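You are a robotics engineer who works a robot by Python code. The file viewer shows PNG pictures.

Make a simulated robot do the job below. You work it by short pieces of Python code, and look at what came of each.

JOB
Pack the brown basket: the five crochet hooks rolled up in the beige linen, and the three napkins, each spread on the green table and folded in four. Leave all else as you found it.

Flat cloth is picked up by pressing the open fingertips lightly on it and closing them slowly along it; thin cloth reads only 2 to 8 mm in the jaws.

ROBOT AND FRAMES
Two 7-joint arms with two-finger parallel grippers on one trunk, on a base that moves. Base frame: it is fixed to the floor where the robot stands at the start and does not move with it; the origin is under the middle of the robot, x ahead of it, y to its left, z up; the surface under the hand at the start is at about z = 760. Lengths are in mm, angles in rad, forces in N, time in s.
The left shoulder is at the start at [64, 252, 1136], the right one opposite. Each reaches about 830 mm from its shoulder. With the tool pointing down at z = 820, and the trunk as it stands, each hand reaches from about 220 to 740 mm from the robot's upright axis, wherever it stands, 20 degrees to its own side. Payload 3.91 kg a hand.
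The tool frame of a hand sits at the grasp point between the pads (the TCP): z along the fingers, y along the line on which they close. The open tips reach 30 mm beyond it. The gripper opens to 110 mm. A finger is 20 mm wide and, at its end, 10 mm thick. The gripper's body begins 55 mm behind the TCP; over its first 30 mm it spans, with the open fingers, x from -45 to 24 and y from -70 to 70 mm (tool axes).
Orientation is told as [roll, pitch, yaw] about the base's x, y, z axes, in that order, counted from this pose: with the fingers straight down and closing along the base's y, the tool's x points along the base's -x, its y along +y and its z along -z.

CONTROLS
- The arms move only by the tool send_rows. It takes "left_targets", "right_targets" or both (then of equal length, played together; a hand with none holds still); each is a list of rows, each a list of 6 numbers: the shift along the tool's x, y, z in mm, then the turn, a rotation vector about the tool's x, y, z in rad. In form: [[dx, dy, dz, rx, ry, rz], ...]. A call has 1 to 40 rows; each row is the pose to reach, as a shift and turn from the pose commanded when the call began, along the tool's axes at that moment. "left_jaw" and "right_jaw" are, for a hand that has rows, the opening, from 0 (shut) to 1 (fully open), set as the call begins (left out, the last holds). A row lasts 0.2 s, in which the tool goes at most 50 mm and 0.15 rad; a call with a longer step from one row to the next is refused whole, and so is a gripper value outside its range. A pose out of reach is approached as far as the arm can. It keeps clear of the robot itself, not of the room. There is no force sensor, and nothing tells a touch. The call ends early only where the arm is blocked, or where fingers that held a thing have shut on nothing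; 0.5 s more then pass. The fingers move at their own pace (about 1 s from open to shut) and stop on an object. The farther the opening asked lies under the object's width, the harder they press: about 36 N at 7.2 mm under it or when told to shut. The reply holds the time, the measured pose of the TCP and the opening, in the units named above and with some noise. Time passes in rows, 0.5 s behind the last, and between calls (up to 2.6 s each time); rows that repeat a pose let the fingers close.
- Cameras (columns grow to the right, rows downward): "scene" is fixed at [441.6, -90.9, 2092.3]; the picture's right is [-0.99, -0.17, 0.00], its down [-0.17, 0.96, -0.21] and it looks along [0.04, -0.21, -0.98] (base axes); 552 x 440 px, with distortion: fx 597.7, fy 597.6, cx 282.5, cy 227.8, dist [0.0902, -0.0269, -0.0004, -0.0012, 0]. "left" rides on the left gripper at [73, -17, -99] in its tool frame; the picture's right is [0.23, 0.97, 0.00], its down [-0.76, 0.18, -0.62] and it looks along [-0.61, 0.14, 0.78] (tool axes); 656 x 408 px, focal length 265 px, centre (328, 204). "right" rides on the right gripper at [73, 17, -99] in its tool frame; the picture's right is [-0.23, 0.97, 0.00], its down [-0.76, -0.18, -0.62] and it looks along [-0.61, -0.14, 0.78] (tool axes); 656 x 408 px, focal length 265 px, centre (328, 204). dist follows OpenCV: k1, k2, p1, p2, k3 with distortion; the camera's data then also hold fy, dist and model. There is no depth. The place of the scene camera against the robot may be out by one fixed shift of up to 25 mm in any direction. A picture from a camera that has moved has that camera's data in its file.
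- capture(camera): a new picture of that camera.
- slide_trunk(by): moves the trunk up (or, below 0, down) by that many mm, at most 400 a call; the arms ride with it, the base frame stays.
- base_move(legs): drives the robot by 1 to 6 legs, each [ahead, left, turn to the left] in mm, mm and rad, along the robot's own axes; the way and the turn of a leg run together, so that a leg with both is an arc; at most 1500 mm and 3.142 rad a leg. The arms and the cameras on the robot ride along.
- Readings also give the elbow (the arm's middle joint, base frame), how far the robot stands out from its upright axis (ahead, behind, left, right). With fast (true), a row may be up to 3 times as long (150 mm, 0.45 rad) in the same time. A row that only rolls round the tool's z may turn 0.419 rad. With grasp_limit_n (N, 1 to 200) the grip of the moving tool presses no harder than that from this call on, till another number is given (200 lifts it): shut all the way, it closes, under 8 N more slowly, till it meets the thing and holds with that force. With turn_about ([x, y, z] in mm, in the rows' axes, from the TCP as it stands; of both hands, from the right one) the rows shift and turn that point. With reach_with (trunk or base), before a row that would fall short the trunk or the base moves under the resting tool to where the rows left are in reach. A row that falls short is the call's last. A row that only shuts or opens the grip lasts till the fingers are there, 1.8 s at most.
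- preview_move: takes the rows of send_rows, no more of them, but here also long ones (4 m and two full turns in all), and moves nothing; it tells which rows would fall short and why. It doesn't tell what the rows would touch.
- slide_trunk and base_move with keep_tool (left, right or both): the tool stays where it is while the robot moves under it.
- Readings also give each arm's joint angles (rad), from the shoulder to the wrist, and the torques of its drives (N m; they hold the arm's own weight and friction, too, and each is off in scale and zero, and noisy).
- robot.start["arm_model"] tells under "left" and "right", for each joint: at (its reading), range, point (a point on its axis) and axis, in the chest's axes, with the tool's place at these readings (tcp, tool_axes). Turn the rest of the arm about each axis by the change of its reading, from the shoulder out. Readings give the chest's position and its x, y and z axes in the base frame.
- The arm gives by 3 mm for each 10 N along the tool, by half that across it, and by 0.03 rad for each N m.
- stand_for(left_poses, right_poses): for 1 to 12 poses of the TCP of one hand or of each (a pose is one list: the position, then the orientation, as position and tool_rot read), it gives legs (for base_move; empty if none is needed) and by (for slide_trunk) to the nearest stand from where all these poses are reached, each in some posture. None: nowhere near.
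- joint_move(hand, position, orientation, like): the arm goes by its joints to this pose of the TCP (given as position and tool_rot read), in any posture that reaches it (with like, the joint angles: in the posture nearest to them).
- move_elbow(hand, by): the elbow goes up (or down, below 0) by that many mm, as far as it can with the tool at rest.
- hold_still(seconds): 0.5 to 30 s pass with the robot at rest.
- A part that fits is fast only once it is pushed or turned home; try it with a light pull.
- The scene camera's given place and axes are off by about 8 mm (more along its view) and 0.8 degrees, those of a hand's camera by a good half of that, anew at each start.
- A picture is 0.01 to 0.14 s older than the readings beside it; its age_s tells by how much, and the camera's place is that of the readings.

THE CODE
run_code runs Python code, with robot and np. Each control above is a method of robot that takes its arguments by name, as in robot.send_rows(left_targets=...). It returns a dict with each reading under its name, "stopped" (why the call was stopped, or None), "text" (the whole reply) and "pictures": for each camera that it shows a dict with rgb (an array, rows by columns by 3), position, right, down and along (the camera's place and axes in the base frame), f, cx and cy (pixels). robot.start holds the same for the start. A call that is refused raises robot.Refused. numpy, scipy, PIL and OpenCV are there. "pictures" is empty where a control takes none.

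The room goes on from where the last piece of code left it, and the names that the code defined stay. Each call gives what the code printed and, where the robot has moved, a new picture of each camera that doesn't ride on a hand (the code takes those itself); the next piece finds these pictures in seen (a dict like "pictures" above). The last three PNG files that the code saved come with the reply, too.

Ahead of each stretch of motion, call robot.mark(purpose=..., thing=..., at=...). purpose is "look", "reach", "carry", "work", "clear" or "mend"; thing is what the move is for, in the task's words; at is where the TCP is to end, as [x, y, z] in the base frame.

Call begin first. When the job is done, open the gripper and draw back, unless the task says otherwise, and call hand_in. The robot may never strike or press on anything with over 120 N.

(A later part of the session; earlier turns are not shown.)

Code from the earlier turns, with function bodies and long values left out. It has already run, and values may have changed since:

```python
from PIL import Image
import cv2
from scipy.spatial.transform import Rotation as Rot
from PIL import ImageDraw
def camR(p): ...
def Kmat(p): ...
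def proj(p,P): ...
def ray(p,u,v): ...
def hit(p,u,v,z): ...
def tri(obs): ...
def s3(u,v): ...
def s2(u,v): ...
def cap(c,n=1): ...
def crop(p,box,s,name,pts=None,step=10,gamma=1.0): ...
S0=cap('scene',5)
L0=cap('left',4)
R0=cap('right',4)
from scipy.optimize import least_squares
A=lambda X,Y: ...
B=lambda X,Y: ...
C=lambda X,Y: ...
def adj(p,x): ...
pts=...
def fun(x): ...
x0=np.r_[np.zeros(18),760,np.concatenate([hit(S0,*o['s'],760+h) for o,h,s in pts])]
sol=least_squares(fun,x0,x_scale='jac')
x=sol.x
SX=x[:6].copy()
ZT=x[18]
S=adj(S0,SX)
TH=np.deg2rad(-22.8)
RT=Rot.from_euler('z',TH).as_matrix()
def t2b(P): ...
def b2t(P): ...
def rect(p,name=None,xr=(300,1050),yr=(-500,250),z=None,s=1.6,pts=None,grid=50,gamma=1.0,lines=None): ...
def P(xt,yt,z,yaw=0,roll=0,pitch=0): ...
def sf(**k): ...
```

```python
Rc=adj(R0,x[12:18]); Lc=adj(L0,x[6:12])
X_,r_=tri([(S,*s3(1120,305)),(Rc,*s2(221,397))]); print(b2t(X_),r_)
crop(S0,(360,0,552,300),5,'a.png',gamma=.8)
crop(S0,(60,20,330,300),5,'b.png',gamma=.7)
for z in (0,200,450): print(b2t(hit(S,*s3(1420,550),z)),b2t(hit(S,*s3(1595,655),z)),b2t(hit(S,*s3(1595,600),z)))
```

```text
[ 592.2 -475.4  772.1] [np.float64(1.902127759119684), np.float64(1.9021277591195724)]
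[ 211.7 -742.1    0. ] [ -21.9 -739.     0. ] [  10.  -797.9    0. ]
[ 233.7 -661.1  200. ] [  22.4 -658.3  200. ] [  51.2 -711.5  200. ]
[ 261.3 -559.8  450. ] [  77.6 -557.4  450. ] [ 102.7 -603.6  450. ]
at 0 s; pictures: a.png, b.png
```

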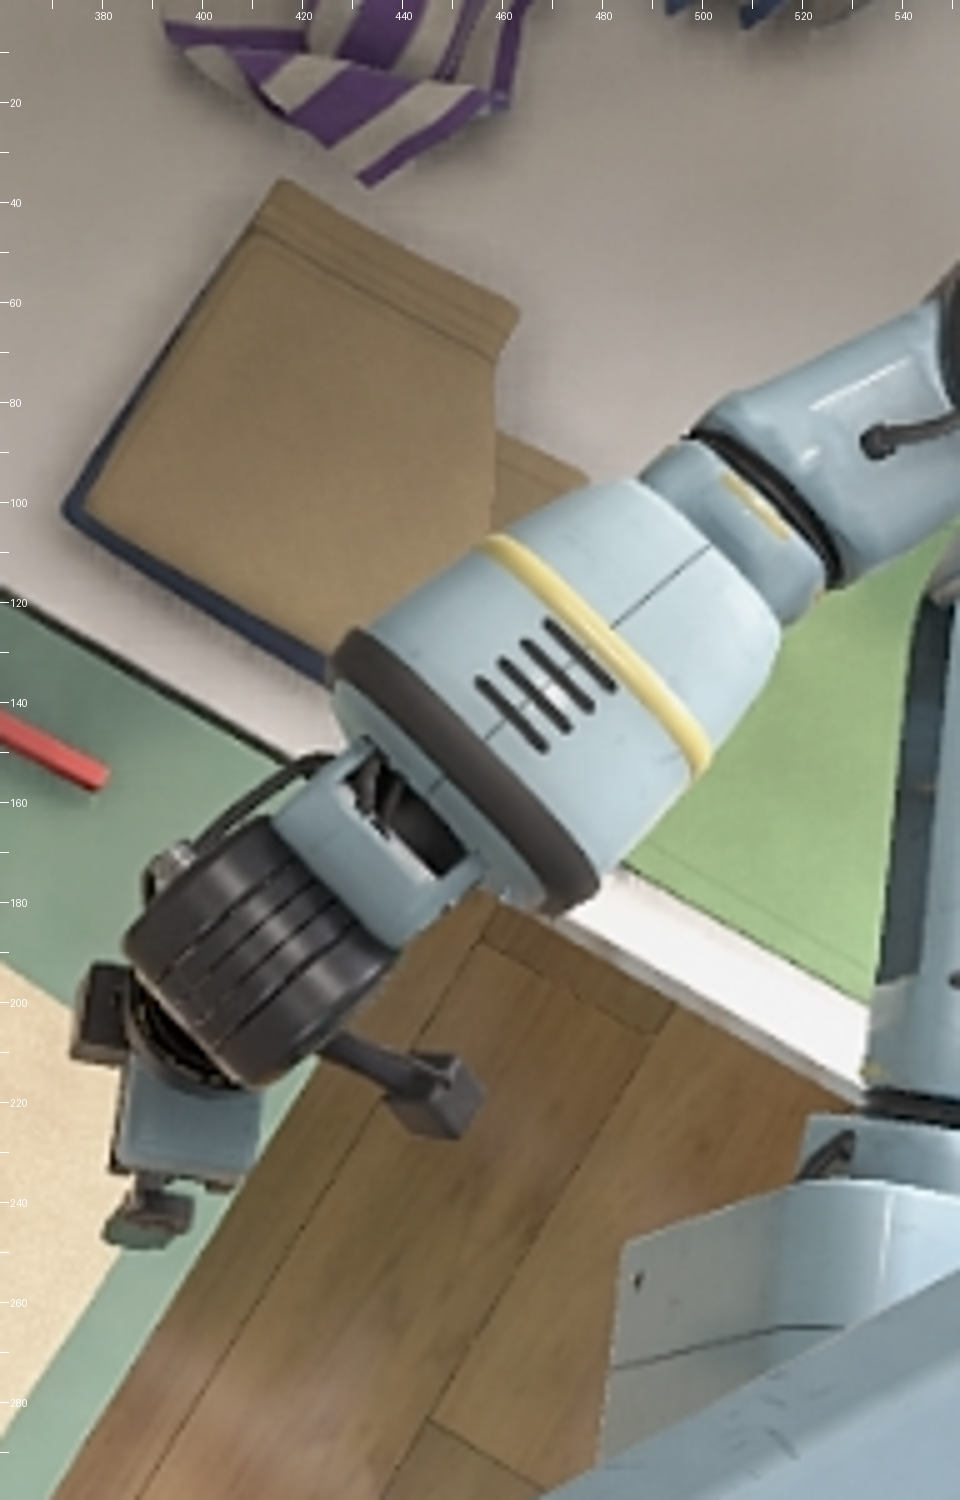

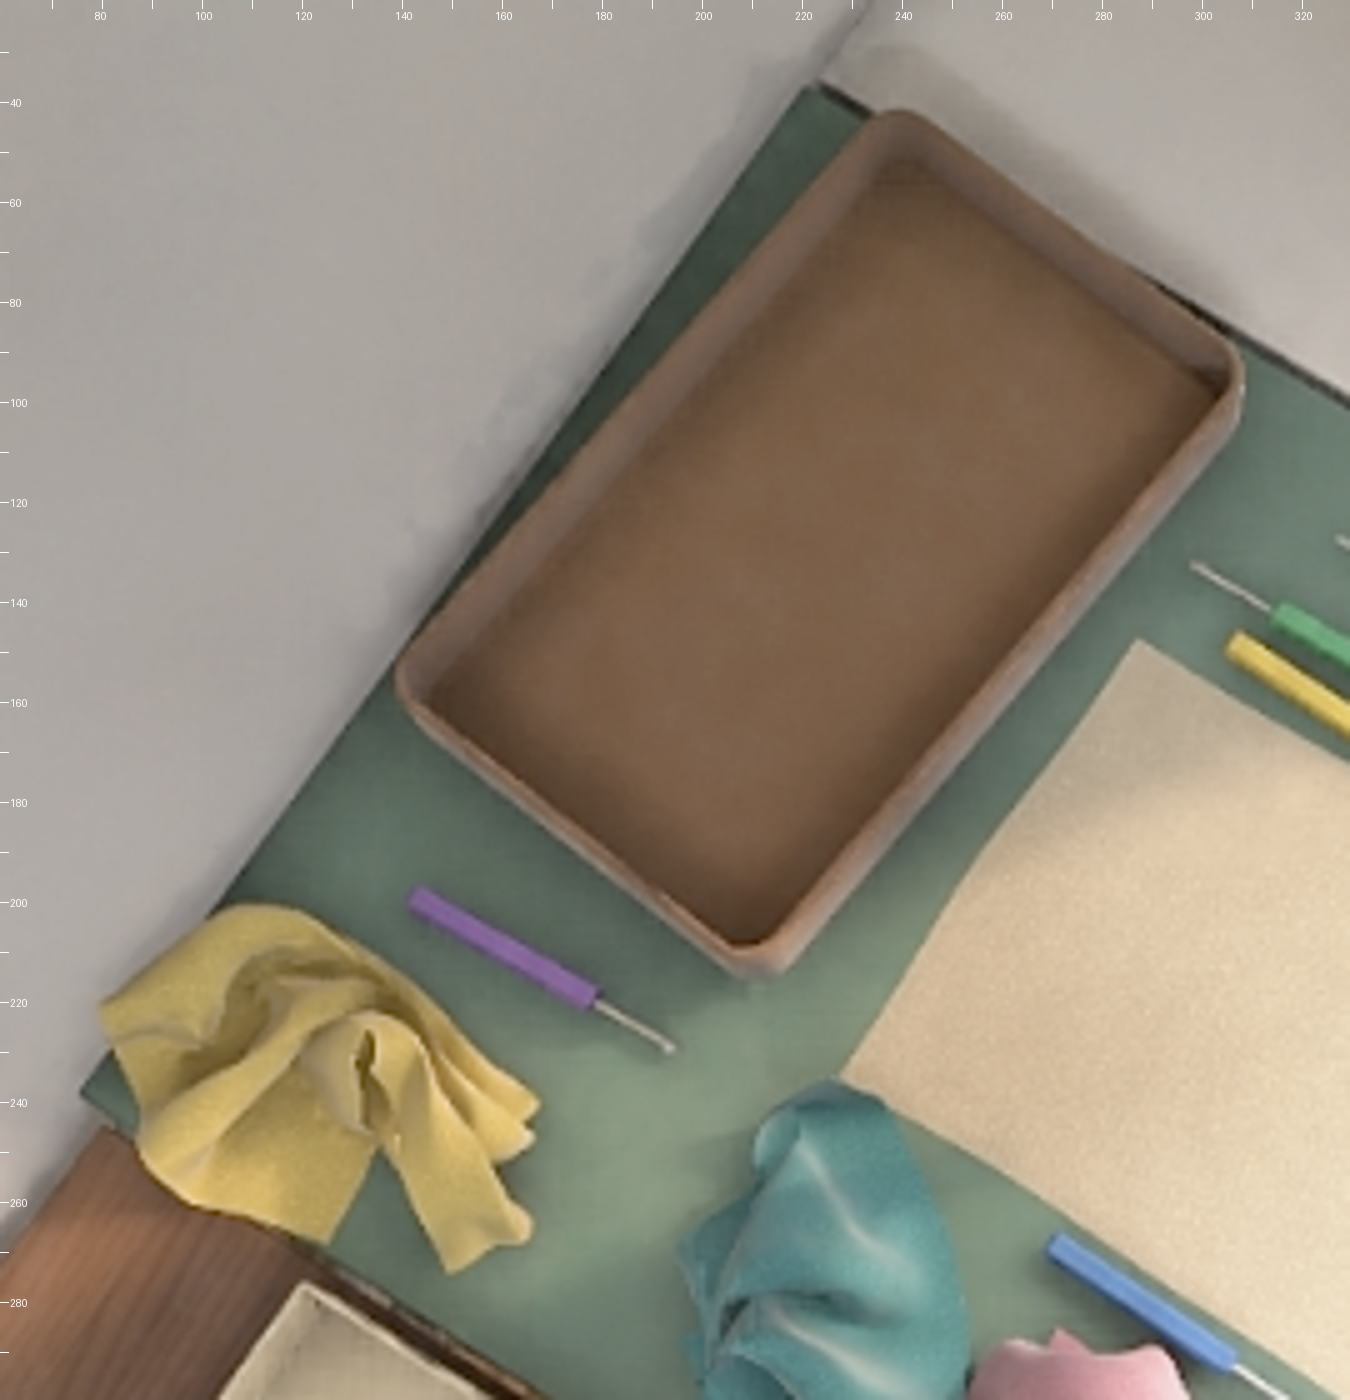

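```python
rect(S,'a.png',xr=(-200,1300),yr=(-1200,700),s=0.8,gamma=.8,grid=100);
AM=robot.start['arm_model']
def fk(h,q,full=False):
    m=AM[h]; R=np.eye(3); t=np.zeros(3); pts=[]
    for i in range(7):
        a=np.array(m['axis'][i]);a=a/np.linalg.norm(a); p=np.array(m['point'][i])
        pts.append(R@p+t)
        Ri=Rot.from_rotvec(a*(q[i]-m['at'][i])).as_matrix()
        t=R@(p-Ri@p)+t; R=R@Ri
    T=R@np.array(m['tcp'])+t; M=R@np.array(m['tool_axes']).T
    return (T,M,pts) if full else (T,M)
st=robot.start
Cx=np.array(st['chest axes']).T; Cp=np.array(st['chest position'])
for h in['left','right']:
    T,M,pp=fk(h,st[h+'_joint angles'],True); print(Cx@T+Cp, (Cx@M*100)); print(np.array(pp)@Cx.T+Cp)
    print(np.linalg.norm(pp[3]-pp[1]),np.linalg.norm(pp[5]-pp[3]),np.linalg.norm(T-pp[5]))
    q=np.array(st[h+'_joint angles']); q[3]=0.035; T,M,pp=fk(h,q,True); print(np.linalg.norm(pp[5]-pp[1]))
```

```text
[485.3 -13.1 954.9] [[-100.    -0.5   -0.6]
 [  -0.5  100.     0.2]
 [   0.6    0.2 -100. ]]
[[  64.1  182.2 1136.2]
 [  64.1  252.2 1136.2]
 [ 162.1  269.  1126. ]
 [ 395.9  278.9 1106.5]
 [ 444.8  189.2 1116.7]
 [ 486.5  -13.6 1145. ]
 [ 486.2  -13.5 1089.9]]
334.12196924170973 308.64584979071503 190.02310385671512
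640.9032711618037
[ 297.  -366.7  941.5] [[-100.     0.1    0.6]
 [   0.1  100.    -0.3]
 [  -0.6   -0.3 -100. ]]
[[  64.1 -181.8 1136.2]
 [  64.1 -251.8 1136.2]
 [  61.6 -348.4 1161.3]
 [  85.3 -575.5 1216.1]
 [ 168.7 -521.3 1190. ]
 [ 295.8 -366.3 1131.4]
 [ 296.1 -366.4 1076.5]]
334.1286870838966 308.65757705821875 189.94491305785806
640.9228928524541
at 0 s; pictures: a.png
```

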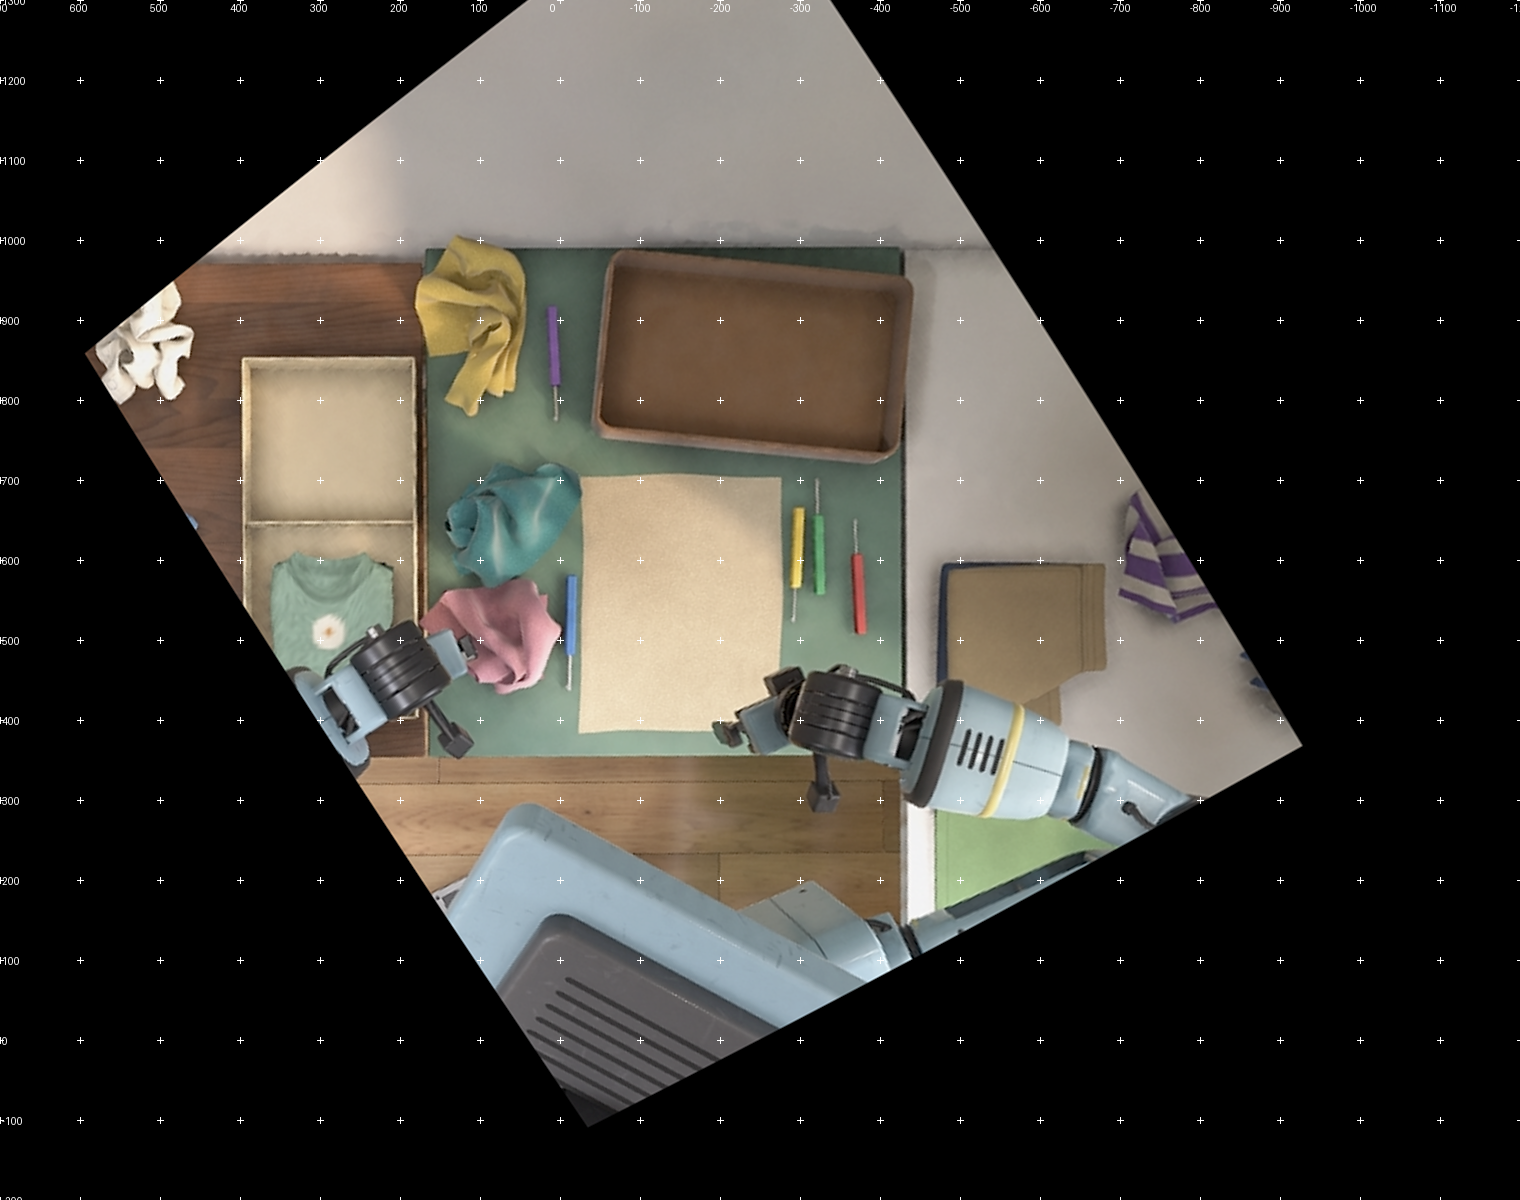

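```python
R00=np.diag([-1.,1,-1])
def rpy2R(r): return Rot.from_euler('xyz',r).as_matrix()@R00
def R2rpy(M): return Rot.from_matrix(M@R00.T).as_euler('xyz')
def row(p0,M0,p,M): return [float(v) for v in np.r_[M0.T@(np.asarray(p)-p0),Rot.from_matrix(M0.T@M).as_rotvec()]]
pl,Ml=np.array(st['left_position']),rpy2R(st['left_tool_rot'])
pr,Mr=np.array(st['right_position']),rpy2R(st['right_tool_rot'])
for xx in (660,700,740,780,820,860,900):
    r=robot.preview_move(right_targets=[row(pr,Mr,[xx,-252,790],R00)])
    print(xx,r['text'])
```

```text
660 every row is in reach
700 right hand would fall short: row 1 (row 1: the arm is stretched; short by 13.0 mm and 0.0 rad; the last pose is in reach with the trunk moved by -50.0 mm; with reach_with the robot looks for a place from which the rows are in reach)
740 right hand would fall short: row 1 (row 1: the arm is stretched; short by 53.0 mm and 0.0 rad; the last pose is in reach with the trunk moved by -200.0 mm; with reach_with the robot looks for a place from which the rows are in reach)
780 right hand would fall short: row 1 (row 1: the arm is stretched; short by 93.0 mm and 0.0 rad; no clear posture reaches the last pose from here; it does with the base 100.0 mm ahead and 0.0 to the left and the trunk moved by -150.0; with reach_with the robot looks for a place from which the rows are in reach)
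820 right hand would fall short: row 1 (row 1: the arm is stretched; short by 133.0 mm and 0.0 rad; no clear posture reaches the last pose from here; it does with the base 200.0 mm ahead and 0.0 to the left; with reach_with the robot looks for a place from which the rows are in reach)
860 right hand would fall short: row 1 (row 1: the arm is stretched; short by 173.0 mm and 0.0 rad; no clear posture reaches the last pose from here; it does with the base 200.0 mm ahead and 0.0 to the left and the trunk moved by -150.0; with reach_with the robot looks for a place from which the rows are in reach)
900 right hand would fall short: row 1 (row 1: the arm is stretched; short by 213.0 mm and 0.0 rad; no clear posture reaches the last pose from here; it does with the base 200.0 mm ahead and 0.0 to the left and the trunk moved by -300.0; with reach_with the robot looks for a place from which the rows are in reach)
at 0 s; pictures: scene
```

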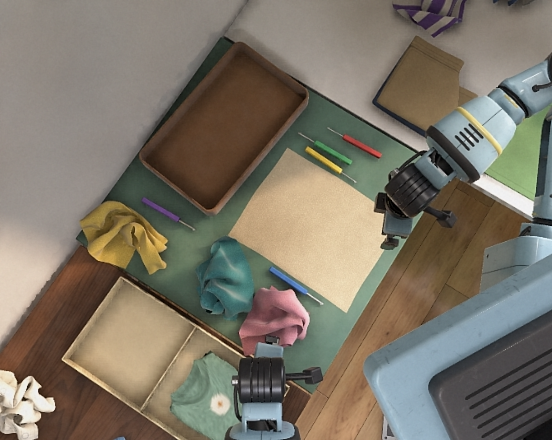

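```python
from scipy.spatial.transform import Slerp
np.set_printoptions(precision=2,suppress=True,linewidth=150)
def ori(yaw=0,lx=0,ly=0):
    """table-frame tool orientation: yaw (deg), then lean of the hand's body toward +X (lx) / +Y (ly), deg"""
    return Rot.from_rotvec(np.deg2rad([-ly,lx,0])).as_matrix()@Rot.from_euler('z',yaw,degrees=True).as_matrix()@R00
def meas(r,h): return b2t(r[h+'_position']), RT.T@rpy2R(r[h+'_tool_rot'])
def tip(p,M): return p+30*M[:,2]
def W(x,y,hgt,M):
    """pose with the fingertip centre at table x,y and hgt above the table"""
    return (np.array([x,y,ZT+hgt])-30*M[:,2],M)
CMD={}; LAST={}
def show(r):
    if r.get('stopped'): print('STOPPED',r['stopped'])
    for h in['left','right']:
        if h+'_position' in r:
            p,M=meas(r,h); t=tip(p,M); t[2]-=ZT
            e=p-CMD[h][0] if h in CMD else 0
            print(h,'tip',t.round(1),'err',np.round(e,1),'w',r[h+'_gripper_width'],'elbow',b2t(r[h+'_elbow']).round(0),'q',np.round(r[h+'_joint angles'],2))
def sync(r,hs=('left','right'),k=1.0):
    for h in hs:
        p,M=meas(r,h)
        if h in CMD and k<1:
            p0,M0=CMD[h]; p=p0+k*(p-p0); M=M0@Rot.from_rotvec(k*Rot.from_matrix(M0.T@M).as_rotvec()).as_matrix()
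        CMD[h]=(p,M)
def where(r):
    xx=r['robot x, y, heading']; print('base',b2t([xx[0],xx[1],0])[:2],'heading',np.rad2deg(xx[2]-TH).round(1),'chest',b2t(r['chest position']),'out',r['stands out'])
def leg_to(r,X,Y,hd=0):
    xx=r['robot x, y, heading']; d=t2b([X,Y,0])[:2]-np.array(xx[:2]); c,s=np.cos(xx[2]),np.sin(xx[2])
    d=np.array([[c,s],[-s,c]])@d; th=TH+np.deg2rad(hd)-xx[2]
    if abs(th)>1e-3:
        V=np.array([[np.sin(th),-(1-np.cos(th))],[1-np.cos(th),np.sin(th)]])/th; d=np.linalg.solve(V,d)
    return [float(d[0]),float(d[1]),float(th)]
lg=leg_to(st,115,-60); print(lg)
robot.mark(purpose='reach',thing='crochet hooks',at=[float(v) for v in t2b([600,-73,954])])
r=robot.base_move(legs=[lg]); LAST=r
print(r['text']); sync(r); show(r); where(r)
S1=cap('scene',3);L1=cap('left',3);R1=cap('right',3)
def sv(p,name,s=2,gamma=1):
    a=p['rgb'] if gamma==1 else (255*(p['rgb']/255.)**gamma).astype(np.uint8)
    im=Image.fromarray(a); im.resize((int(im.width*s),int(im.height*s)),Image.BICUBIC).save(name)
rect(adj(S1,SX),'a.png',gamma=.8); sv(L1,'b.png'); sv(R1,'c.png')
print(robot.capture(camera='left').keys())
```

```text
[103.79634289034688, -79.72051042519621, -0.40093506945470714]
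time_s: 1.9
left_position: [530.0, -298.8, 954.1]
left_tool_rot: [0.003, 0.007, -0.391]
left_gripper_width: 110.0
left_joint angles: [1.936, 0.169, -1.415, 1.552, 1.471, -1.71, 1.374]
left_joint torques: [16.97, -0.96, 5.37, 0.82, 0.3, 0.11, -0.17]
left_elbow: [560.0, 5.8, 1106.0]
right_position: [219.7, -553.2, 941.3]
right_tool_rot: [-0.003, -0.007, -0.396]
right_gripper_width: 110.0
right_joint angles: [0.569, 1.827, -0.239, 2.505, 1.611, -1.285, 0.887]
right_joint torques: [6.95, 8.45, 3.38, -0.83, -0.03, -0.1, -0.03]
right_elbow: [-56.1, -663.0, 1216.0]
trunk travel left (down, up): [-400.0, 115.0]
robot x, y, heading: [89.0, -96.9, -0.398]
stands out: [530.0, 290.0, 340.0, 650.0]
chest position: [129.9, -117.6, 1145.2]
chest axes: [[0.8232, -0.3439, -0.4517], [0.3856, 0.9227, 0.0003], [0.4167, -0.1745, 0.8922]]
left tip [604.2 -70.  163.4] err [0. 0. 0.] w 110.0 elbow [ 514.  222. 1106.] q [ 1.94  0.17 -1.42  1.55  1.47 -1.71  1.37]
right tip [ 417.1 -424.9  150.6] err [0. 0. 0.] w 110.0 elbow [ 205. -633. 1216.] q [ 0.57  1.83 -0.24  2.5   1.61 -1.28  0.89]
base [119.6  -54.84] heading -0.0 chest [ 165.32  -58.07 1145.2 ] out [530.0, 290.0, 340.0, 650.0]
dict_keys(['stopped', 'text', 'taken', 'pictures'])
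at 2 s; pictures: scene, a.png, b.png, c.png
```

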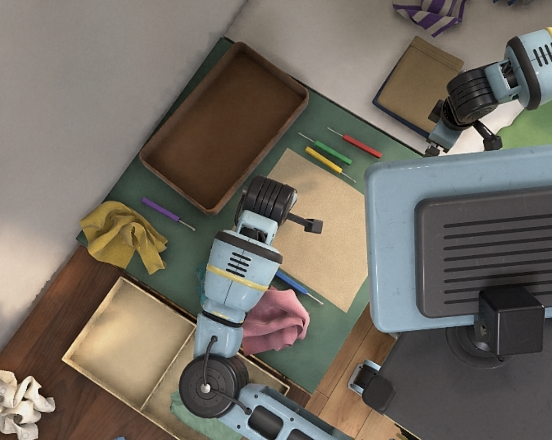

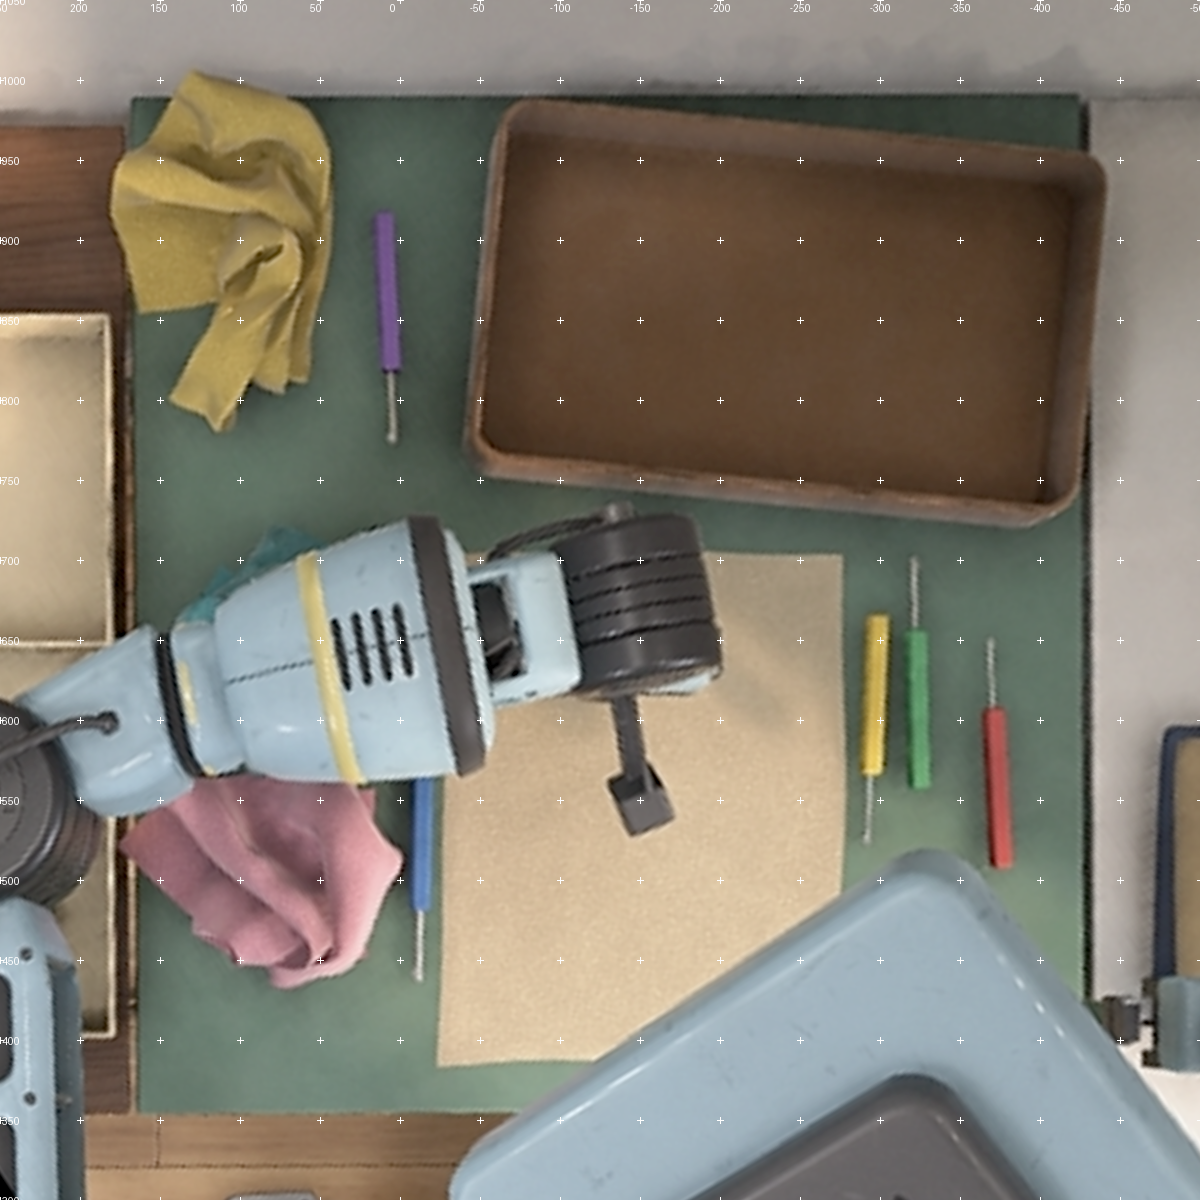

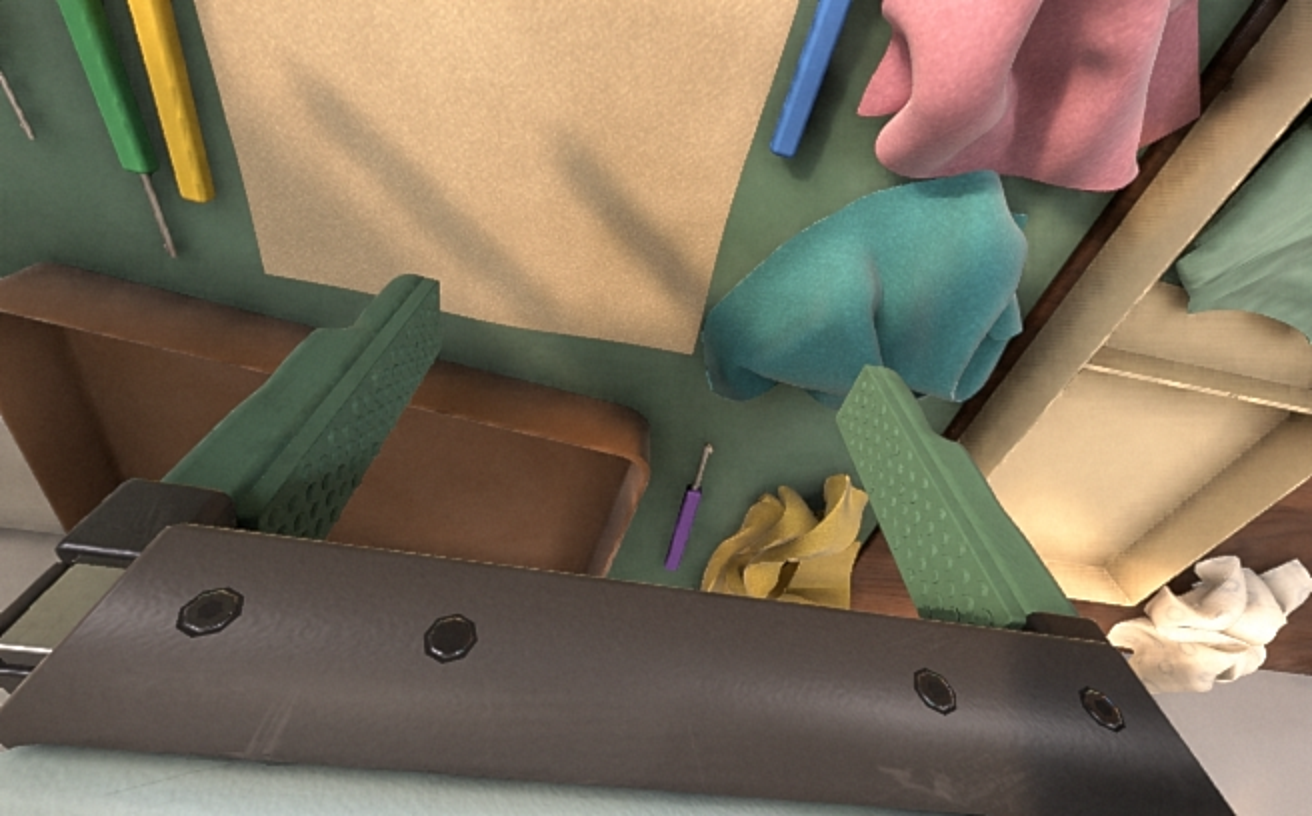

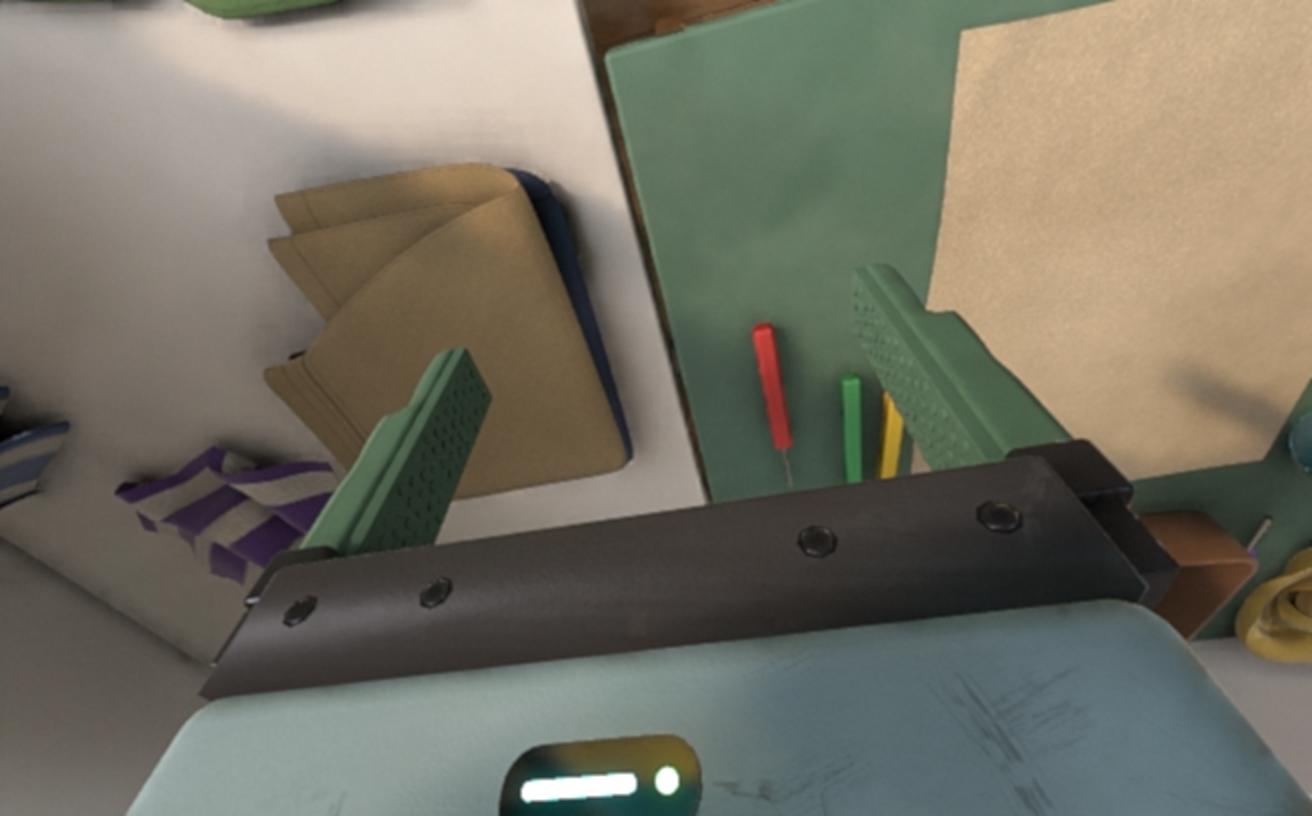

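```python
def toolpts(r,h,P):
    p=np.array(r[h+'_position']); M=rpy2R(r[h+'_tool_rot']); return np.asarray(P)@M.T+p
fp=[[sx*10,sy*55,z] for sx in(-1,1) for sy in(-1,1) for z in(30,0)]
crop(L1,(150,110,480,290),4,'a.png',pts=proj(L1,toolpts(r,'left',fp)))
crop(R1,(180,110,510,290),4,'b.png',pts=proj(R1,toolpts(r,'right',fp)))
print(proj(L1,toolpts(r,'left',fp)),proj(R1,toolpts(r,'right',fp)))
for h,p in(('left',L1),('right',R1)):
    M=rpy2R(r[h+'_tool_rot']); print(M.T@(p['position']-r[h+'_position'])); print((M.T@camR(p)).round(4)*100)
```

```text
[[226.62 160.94]
 [207.22 193.14]
 [412.24 197.18]
 [426.61 231.89]
 [226.45 126.83]
 [204.88 155.31]
 [427.16 169.58]
 [445.68 202.49]] [[244.06 197.93]
 [229.82 232.61]
 [428.93 161.77]
 [448.18 193.97]
 [229.21 170.49]
 [210.86 203.41]
 [429.04 127.88]
 [450.41 156.42]]
[ 73.08 -17.21 -98.94]
[[ 22.75 -76.2  -60.62]
 [ 97.38  17.76  14.22]
 [ -0.07 -62.27  78.24]]
[ 73.68  17.38 -99.17]
[[-22.81 -76.22 -60.6 ]
 [ 97.35 -17.83 -14.23]
 [  0.04 -62.24  78.27]]
at 2 s; pictures: a.png, b.png
```

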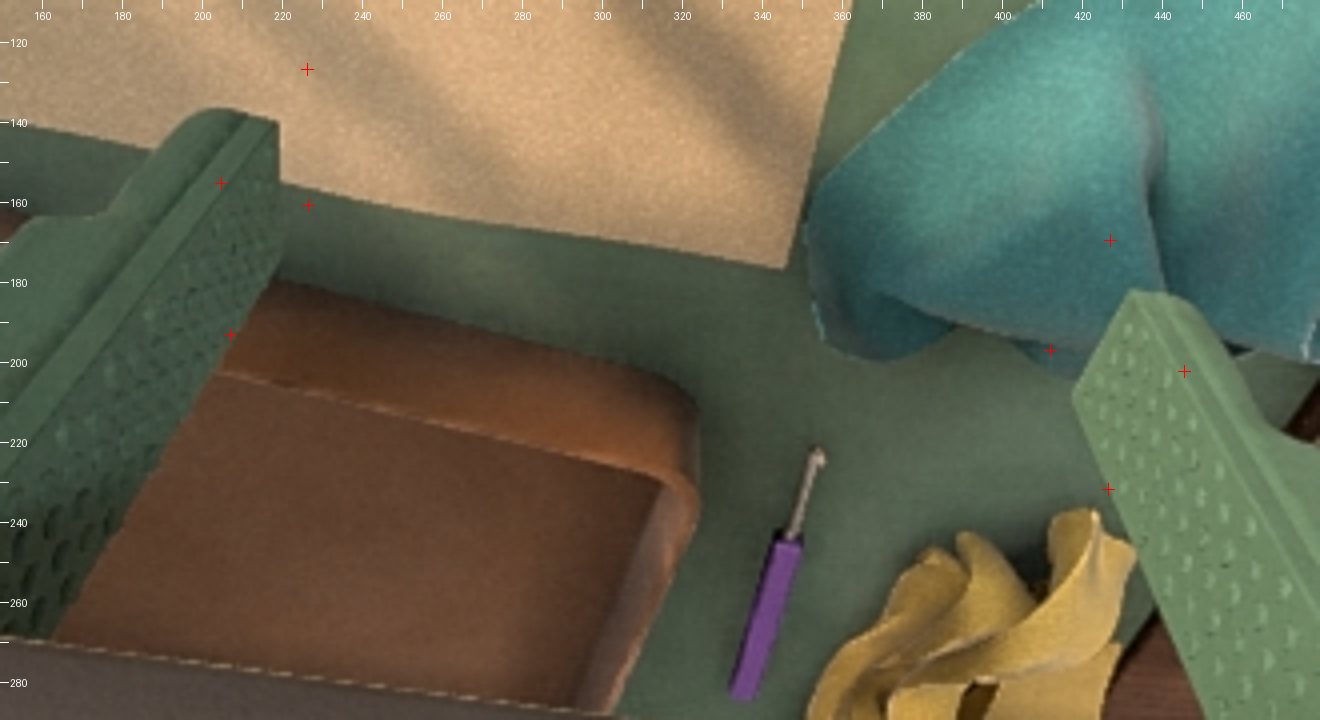

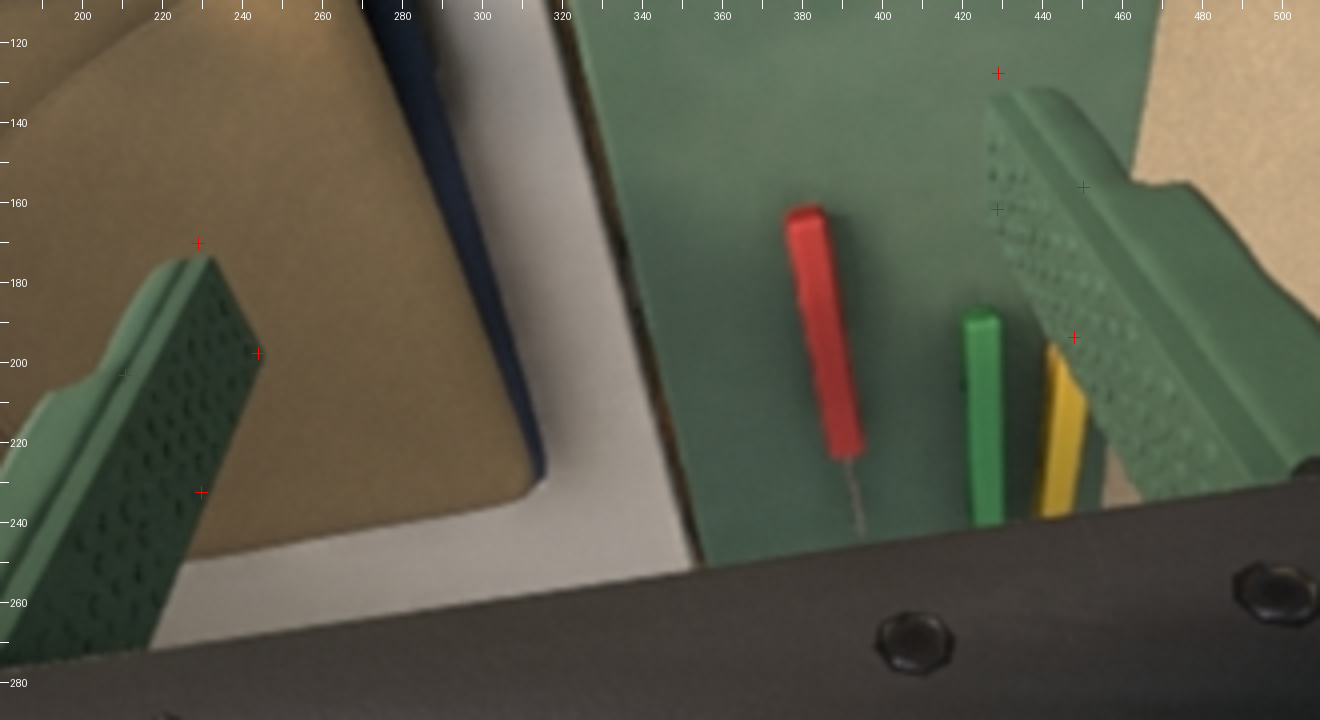

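```python
CAM0={'left':(np.array([73.2,-17.2,-99.]),Rot.from_matrix(np.array([[22.75,-76.2,-60.62],[97.38,17.76,14.22],[-0.07,-62.27,78.24]])/100).as_matrix()),
      'right':(np.array([73.2,17.2,-99.]),Rot.from_matrix(np.array([[-22.75,-76.2,-60.62],[97.38,-17.76,-14.22],[0.07,-62.27,78.24]])/100).as_matrix())}
def hadj(p,h,x,e=None):
    c0,M0=CAM0[h]; Mt=camR(p)@M0.T
    xx=np.r_[Mt@x[:3],Mt@x[3:6]]
    if e is not None: xx=xx+e
    return adj(p,xx)
def toolcam(h,x):
    c0,M0=CAM0[h]; M=Rot.from_rotvec(x[3:6]).as_matrix()@M0
    return dict(position=c0+x[:3],right=M[:,0],down=M[:,1],along=M[:,2],f=265.1,cx=328.,cy=204.)
a4=lambda X,Y:(150+X/4-.5,110+Y/4-.5); b4=lambda X,Y:(180+X/4-.5,110+Y/4-.5); Bs=lambda X,Y:(60+X/5-.5,20+Y/5-.5)
FT={'left':[((1,-55),a4(279,122)),((-1,-55),a4(281,262)),((1,55),a4(1132,292)),((-1,55),a4(1072,398))],
    'right':[((1,-55),b4(213,257)),((-1,-55),b4(264,355)),((1,55),b4(986,101)),((-1,55),b4(988,225))]}
VIEWS={'l':(L0,'left'),'r':(R0,'right'),'l1':(L1,'left'),'r1':(R1,'right')}
PT={
'lin3':({'s':A(734,1066),'r':C(1117,281)},1,1),
'lin4':({'r':C(377,134),'r1':s2(961,31)},1,1),
'lin1':({'s':A(439,238),'l1':s2(264,273)},1,1),
'lin2':({'l1':a4(785,268),'r1':s2(1264,460)},1,1),
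'btip':({'s':A(616,1020),'r':C(1065,437)},6,2),
'bend':({'s':A(353,842),'r':C(893,703),'l':B(400,333),'l1':s2(781,152)},9,3),
'ytip':({'s':A(782,411),'r':C(319,514)},6,2),
'ymet':({'s':A(707,360),'r':C(310,597)},9,3),
'yend':({'s':A(532,241),'r':C(302,752),'l1':s2(197,199)},9,3),
'rend':({'s':A(904,281),'r':C(99,453),'r1':b4(805,212)},9,3),
'rmet':({'s':A(716,183),'r1':b4(846,455)},9,3),
'rtip':({'s':A(637,138),'l1':s2(32,138)},6,2),
'gend':({'s':A(757,313),'r1':b4(981,316)},9,3),
'gmet':({'s':A(577,212),'r':C(253,733),'l1':s2(137,169)},9,3),
'gtip':({'s':A(492,163),'r':C(260,785),'l1':s2(174,256)},6,2),
'ptip':({'s':s3(584,690),'l':B(378,847),'l1':a4(820,449),'r1':s2(1269,520)},6,2),
'pmet':({'s':Bs(594,998),'l1':a4(788,541)},9,3),
'pend':({'s':Bs(412,896),'l1':a4(742,697)},9,3),
'box1':({'s':s3(588,981),'l':B(997,900),'l1':s2(1087,365)},50,100),
'box2':({'s':s3(424,1234),'l':s2(741,561)},50,100),
'ynap':({'s':s3(450,823),'l':B(765,1040)},5,30),
}
def bundle(extra=None):
    global SX,HX,ZT,PP,VE
    vn=list(VIEWS); pn=list(PT); n0=21+6*len(vn)
    def fun(x):
        hx={'left':x[6:12],'right':x[12:18]}; zt=x[18]
        cs={'s':adj(S0,x[0:6])}; r=list(x[0:3]/15)+list(x[3:6]/0.01)+[(zt-760)/15,(x[19]-10)/.7,(x[20]-30)/.3]
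        for h in hx:
            r+=list(hx[h][:3]/5)+list(hx[h][3:]/0.008)
            tc=toolcam(h,hx[h])
            for (sx,yy),uv in FT[h]: r+=list((proj(tc,[sx*x[19],yy,x[20]])[0]-uv)/1.0)
        for i,v in enumerate(vn):
            e=x[21+6*i:27+6*i]; cs[v]=hadj(VIEWS[v][0],VIEWS[v][1],hx[VIEWS[v][1]],e); r+=list(e[:3]/2)+list(e[3:]/0.005)
        for i,n in enumerate(pn):
            o,h,s=PT[n]; P=x[n0+3*i:n0+3+3*i]; r.append((P[2]-zt-h)/s)
            for k,uv in o.items(): r+=list((proj(cs[k],P)[0]-uv)/(0.5 if k=='s' else 1.0))
        return np.array(r)
    def init(o,h):
        k=list(o)[0]; return hit(adj(S0,SX) if k=='s' else VIEWS[k][0],*o[k],760+h)
    x0=np.r_[np.zeros(18),760,10,30,np.zeros(6*len(vn)),np.concatenate([init(*PT[n][:2]) for n in pn])]
    sol=least_squares(fun,x0,x_scale='jac'); x=sol.x
    sd=np.sqrt(np.diag(np.linalg.inv(sol.jac.T@sol.jac)))
    SX=x[:6].copy(); HX={'left':x[6:12].copy(),'right':x[12:18].copy()}
    PP={n:b2t(x[n0+3*i:n0+3+3*i]) for i,n in enumerate(pn)}; VE={v:x[21+6*i:27+6*i] for i,v in enumerate(vn)}
    print('cost',sol.cost,len(sol.fun)-len(x),'max',np.abs(sol.fun).max(),'zt',x[18],sd[18],x[19:21])
    for n,a in(('S',SX),('L',HX['left']),('R',HX['right']),*VE.items()): print(n,a[:3],a[3:]*57.3)
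    return x[18]
zt=bundle()
for n in PP: print(n,PP[n])
```

```text
cost 19.66160073409852 76 max 2.2421198172358605 zt 753.8752307643575 2.4423071238290492 [ 9.59 29.98]
S [10.66 28.58 17.46] [ 0.37 -0.49  0.48]
L [ 1.28  1.59 11.21] [0.29 0.02 0.73]
R [ 3.17  0.36 -3.31] [ 0.09  0.52 -0.56]
l [-0.16 -0.96  1.34] [-0.07 -0.04 -0.01]
r [-0.41  0.71 -1.15] [0.11 0.18 0.1 ]
l1 [ 0.04 -1.07  0.42] [-0.23  0.   -0.24]
r1 [ 0.34  0.81 -0.8 ] [0.03 0.09 0.15]
lin3 [380.02 -26.05 754.91]
lin4 [ 381.78 -279.7   754.96]
lin1 [ 704.18 -281.11  755.03]
lin2 [702.98 -26.53 755.07]
btip [434.81 -13.77 760.03]
bend [578.22 -15.46 761.55]
ytip [ 521.76 -295.38  759.61]
ymet [ 564.17 -297.49  761.78]
yend [ 664.59 -300.91  763.08]
rend [ 507.35 -379.47  761.89]
rmet [ 607.48 -373.72  762.44]
rtip [ 651.46 -372.37  759.96]
gend [ 556.54 -328.53  762.92]
gmet [ 654.71 -324.95  763.49]
gtip [ 702.04 -324.77  759.66]
ptip [772.72   3.58 759.7 ]
pmet [817.69   4.51 762.18]
pend [915.88  10.58 763.05]
box1 [638.82 182.2  792.98]
box2 [634.98 385.33 793.56]
ynap [799.54 144.12 757.25]
at 2 s; pictures: none, as the robot has not moved
```

```python
ZT=754.0
def ang(M0,M1): return np.linalg.norm(Rot.from_matrix(M0.T@M1).as_rotvec())
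def seg_t(start,wps,v,w):
    ts=[];p0,M0=start
    for wp in wps:
        vv=wp[2] if len(wp)>2 else v
        ts.append(max(np.linalg.norm(wp[0]-p0)/vv,ang(M0,wp[1])/w,0.05)); p0,M0=wp[:2]
    return np.array(ts)
def sample(start,wps,ts,N,sm):
    T=np.r_[0,np.cumsum(ts)]; T=T/T[-1]*(N-sm)+sm/2
    ps=np.array([start[0]]+[w_[0] for w_ in wps]); Rs=Rot.from_matrix([start[1]]+[w_[1] for w_ in wps]); sl=Slerp(T,Rs)
    o=np.linspace(-sm/2,sm/2,15); k=np.hanning(17)[1:-1]; k/=k.sum(); out=[]
    for i in range(1,N+1):
        t=np.clip(i+o,T[0],T[-1]); p=np.array([np.interp(t,T,ps[:,j])@k for j in range(3)])
        out.append((p,sl(t).mean(k).as_matrix()))
    return out
def plan(left=None,right=None,v=42,w=0.135,sm=1.6,together=False):
    d={h:wp for h,wp in(('left',left),('right',right)) if wp is not None}
    ts={h:seg_t(CMD[h],d[h],v,w) for h in d}
    if together:
        m=np.maximum(ts['left'],ts['right']); ts={h:m for h in d}
    N=int(np.ceil(max(t.sum() for t in ts.values())+sm))
    return {h:sample(CMD[h],d[h],ts[h],N,sm) for h in d}
def mkrows(tr,a=0,b=None): return {h+'_targets':[row(*CMD[h],p,M) for p,M in tr[h][a:b]] for h in tr}
def pv(left=None,right=None,**k):
    tr=plan(left,right,**k); n=len(next(iter(tr.values())))
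    if n>40: tr={h:[t[i] for i in np.linspace(0,n-1,40).round().astype(int)] for h,t in tr.items()}
    t=robot.preview_move(**mkrows(tr))['text']; print(n,'rows:',t); return t.startswith('every')
def send(tr,lj=None,rj=None,free=True,quiet=False,**kw):
    global LAST
    n=len(next(iter(tr.values())))
    for a in range(0,n,40):
        args=mkrows(tr,a,a+40)
        if lj is not None: args['left_jaw']=float(np.clip(lj/110,0,1))
        if rj is not None: args['right_jaw']=float(np.clip(rj/110,0,1))
        r=robot.send_rows(**args,**kw); LAST=r
        for h in tr: CMD[h]=tr[h][a:a+40][-1]
        if r['stopped']:
            show(r); print(r['text']); sync(r,list(tr)); raise RuntimeError('stopped: '+str(r['stopped']))
    if not quiet: show(r)
    if free:
        for h in tr:
            if np.linalg.norm(meas(r,h)[0]-CMD[h][0])>4: print('!! off',h,r['text']); sync(r,[h])
    return r
def go(left=None,right=None,lj=None,rj=None,free=True,quiet=False,v=42,w=0.135,sm=1.6,together=False,check=True,**kw):
    if check:
        tr=plan(left,right,v,w,sm,together); n=len(next(iter(tr.values())))
        if n>40: tr={h:[t[i] for i in np.linspace(0,n-1,40).round().astype(int)] for h,t in tr.items()}
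        t=robot.preview_move(**mkrows(tr))['text']
        if not t.startswith('every'): raise RuntimeError('preview: '+t)
    return send(plan(left,right,v,w,sm,together),lj,rj,free,quiet,**kw)
def jaws(lj=None,rj=None,n=1,**kw):
    tr={h:[CMD[h]]*n for h,j in(('left',lj),('right',rj)) if j is not None}
    return send(tr,lj,rj,free=False,**kw)
def mark(purpose,thing,wp): robot.mark(purpose=purpose,thing=thing,at=[round(float(v),1) for v in t2b(wp[0])])
def hc(h,n=2): return hadj(cap(h,n),h,HX[h])
def sc(n=3): return adj(cap('scene',n),SX)
def ht(p,u,v,hgt=0): 
    q=b2t(hit(p,u,v,ZT+hgt)); q[2]-=ZT; return q
def pj(p,P): return proj(p,t2b(np.asarray(P,float).reshape(-1,3)+[0,0,ZT]))
MP=ori(3.5,lx=-26); MY=ori(0)
wl=[W(720,0,130,ori(2,lx=-14)),W(832,5.5,45,MP)]
wr=[W(570,-325,90,MY),W(610,-313,42,MY)]
pv(left=wl+[W(850,6.5,6,MP)],right=wr)
mark('reach','crochet hooks',wr[-1])
r=go(left=wl,right=wr,lj=32,rj=54)
L2=cap('left',3);R2=cap('right',3)
allp=np.array([PP[n] for n in PP])-[0,0,ZT]
crop(L2,(128,0,528,300),3,'a.png',pts=pj(hadj(L2,'left',HX['left']),allp))
crop(R2,(128,0,528,300),3,'b.png',pts=pj(hadj(R2,'right',HX['right']),allp))
```

```text
10 rows: every row is in reach
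left tip [831.7   6.6  44.8] err [-0.3  1.  -0.3] w 31.6 elbow [ 505.  205. 1052.] q [ 1.78  0.12 -1.55  0.92  1.01 -1.11  0.99]
right tip [ 609.6 -312.    42.4] err [-0.3  1.   0.4] w 54.3 elbow [ 448. -504. 1196.] q [-0.8   2.46  0.77  1.81  1.69 -0.94  0.99]
at 4 s; pictures: scene, a.png, b.png
```

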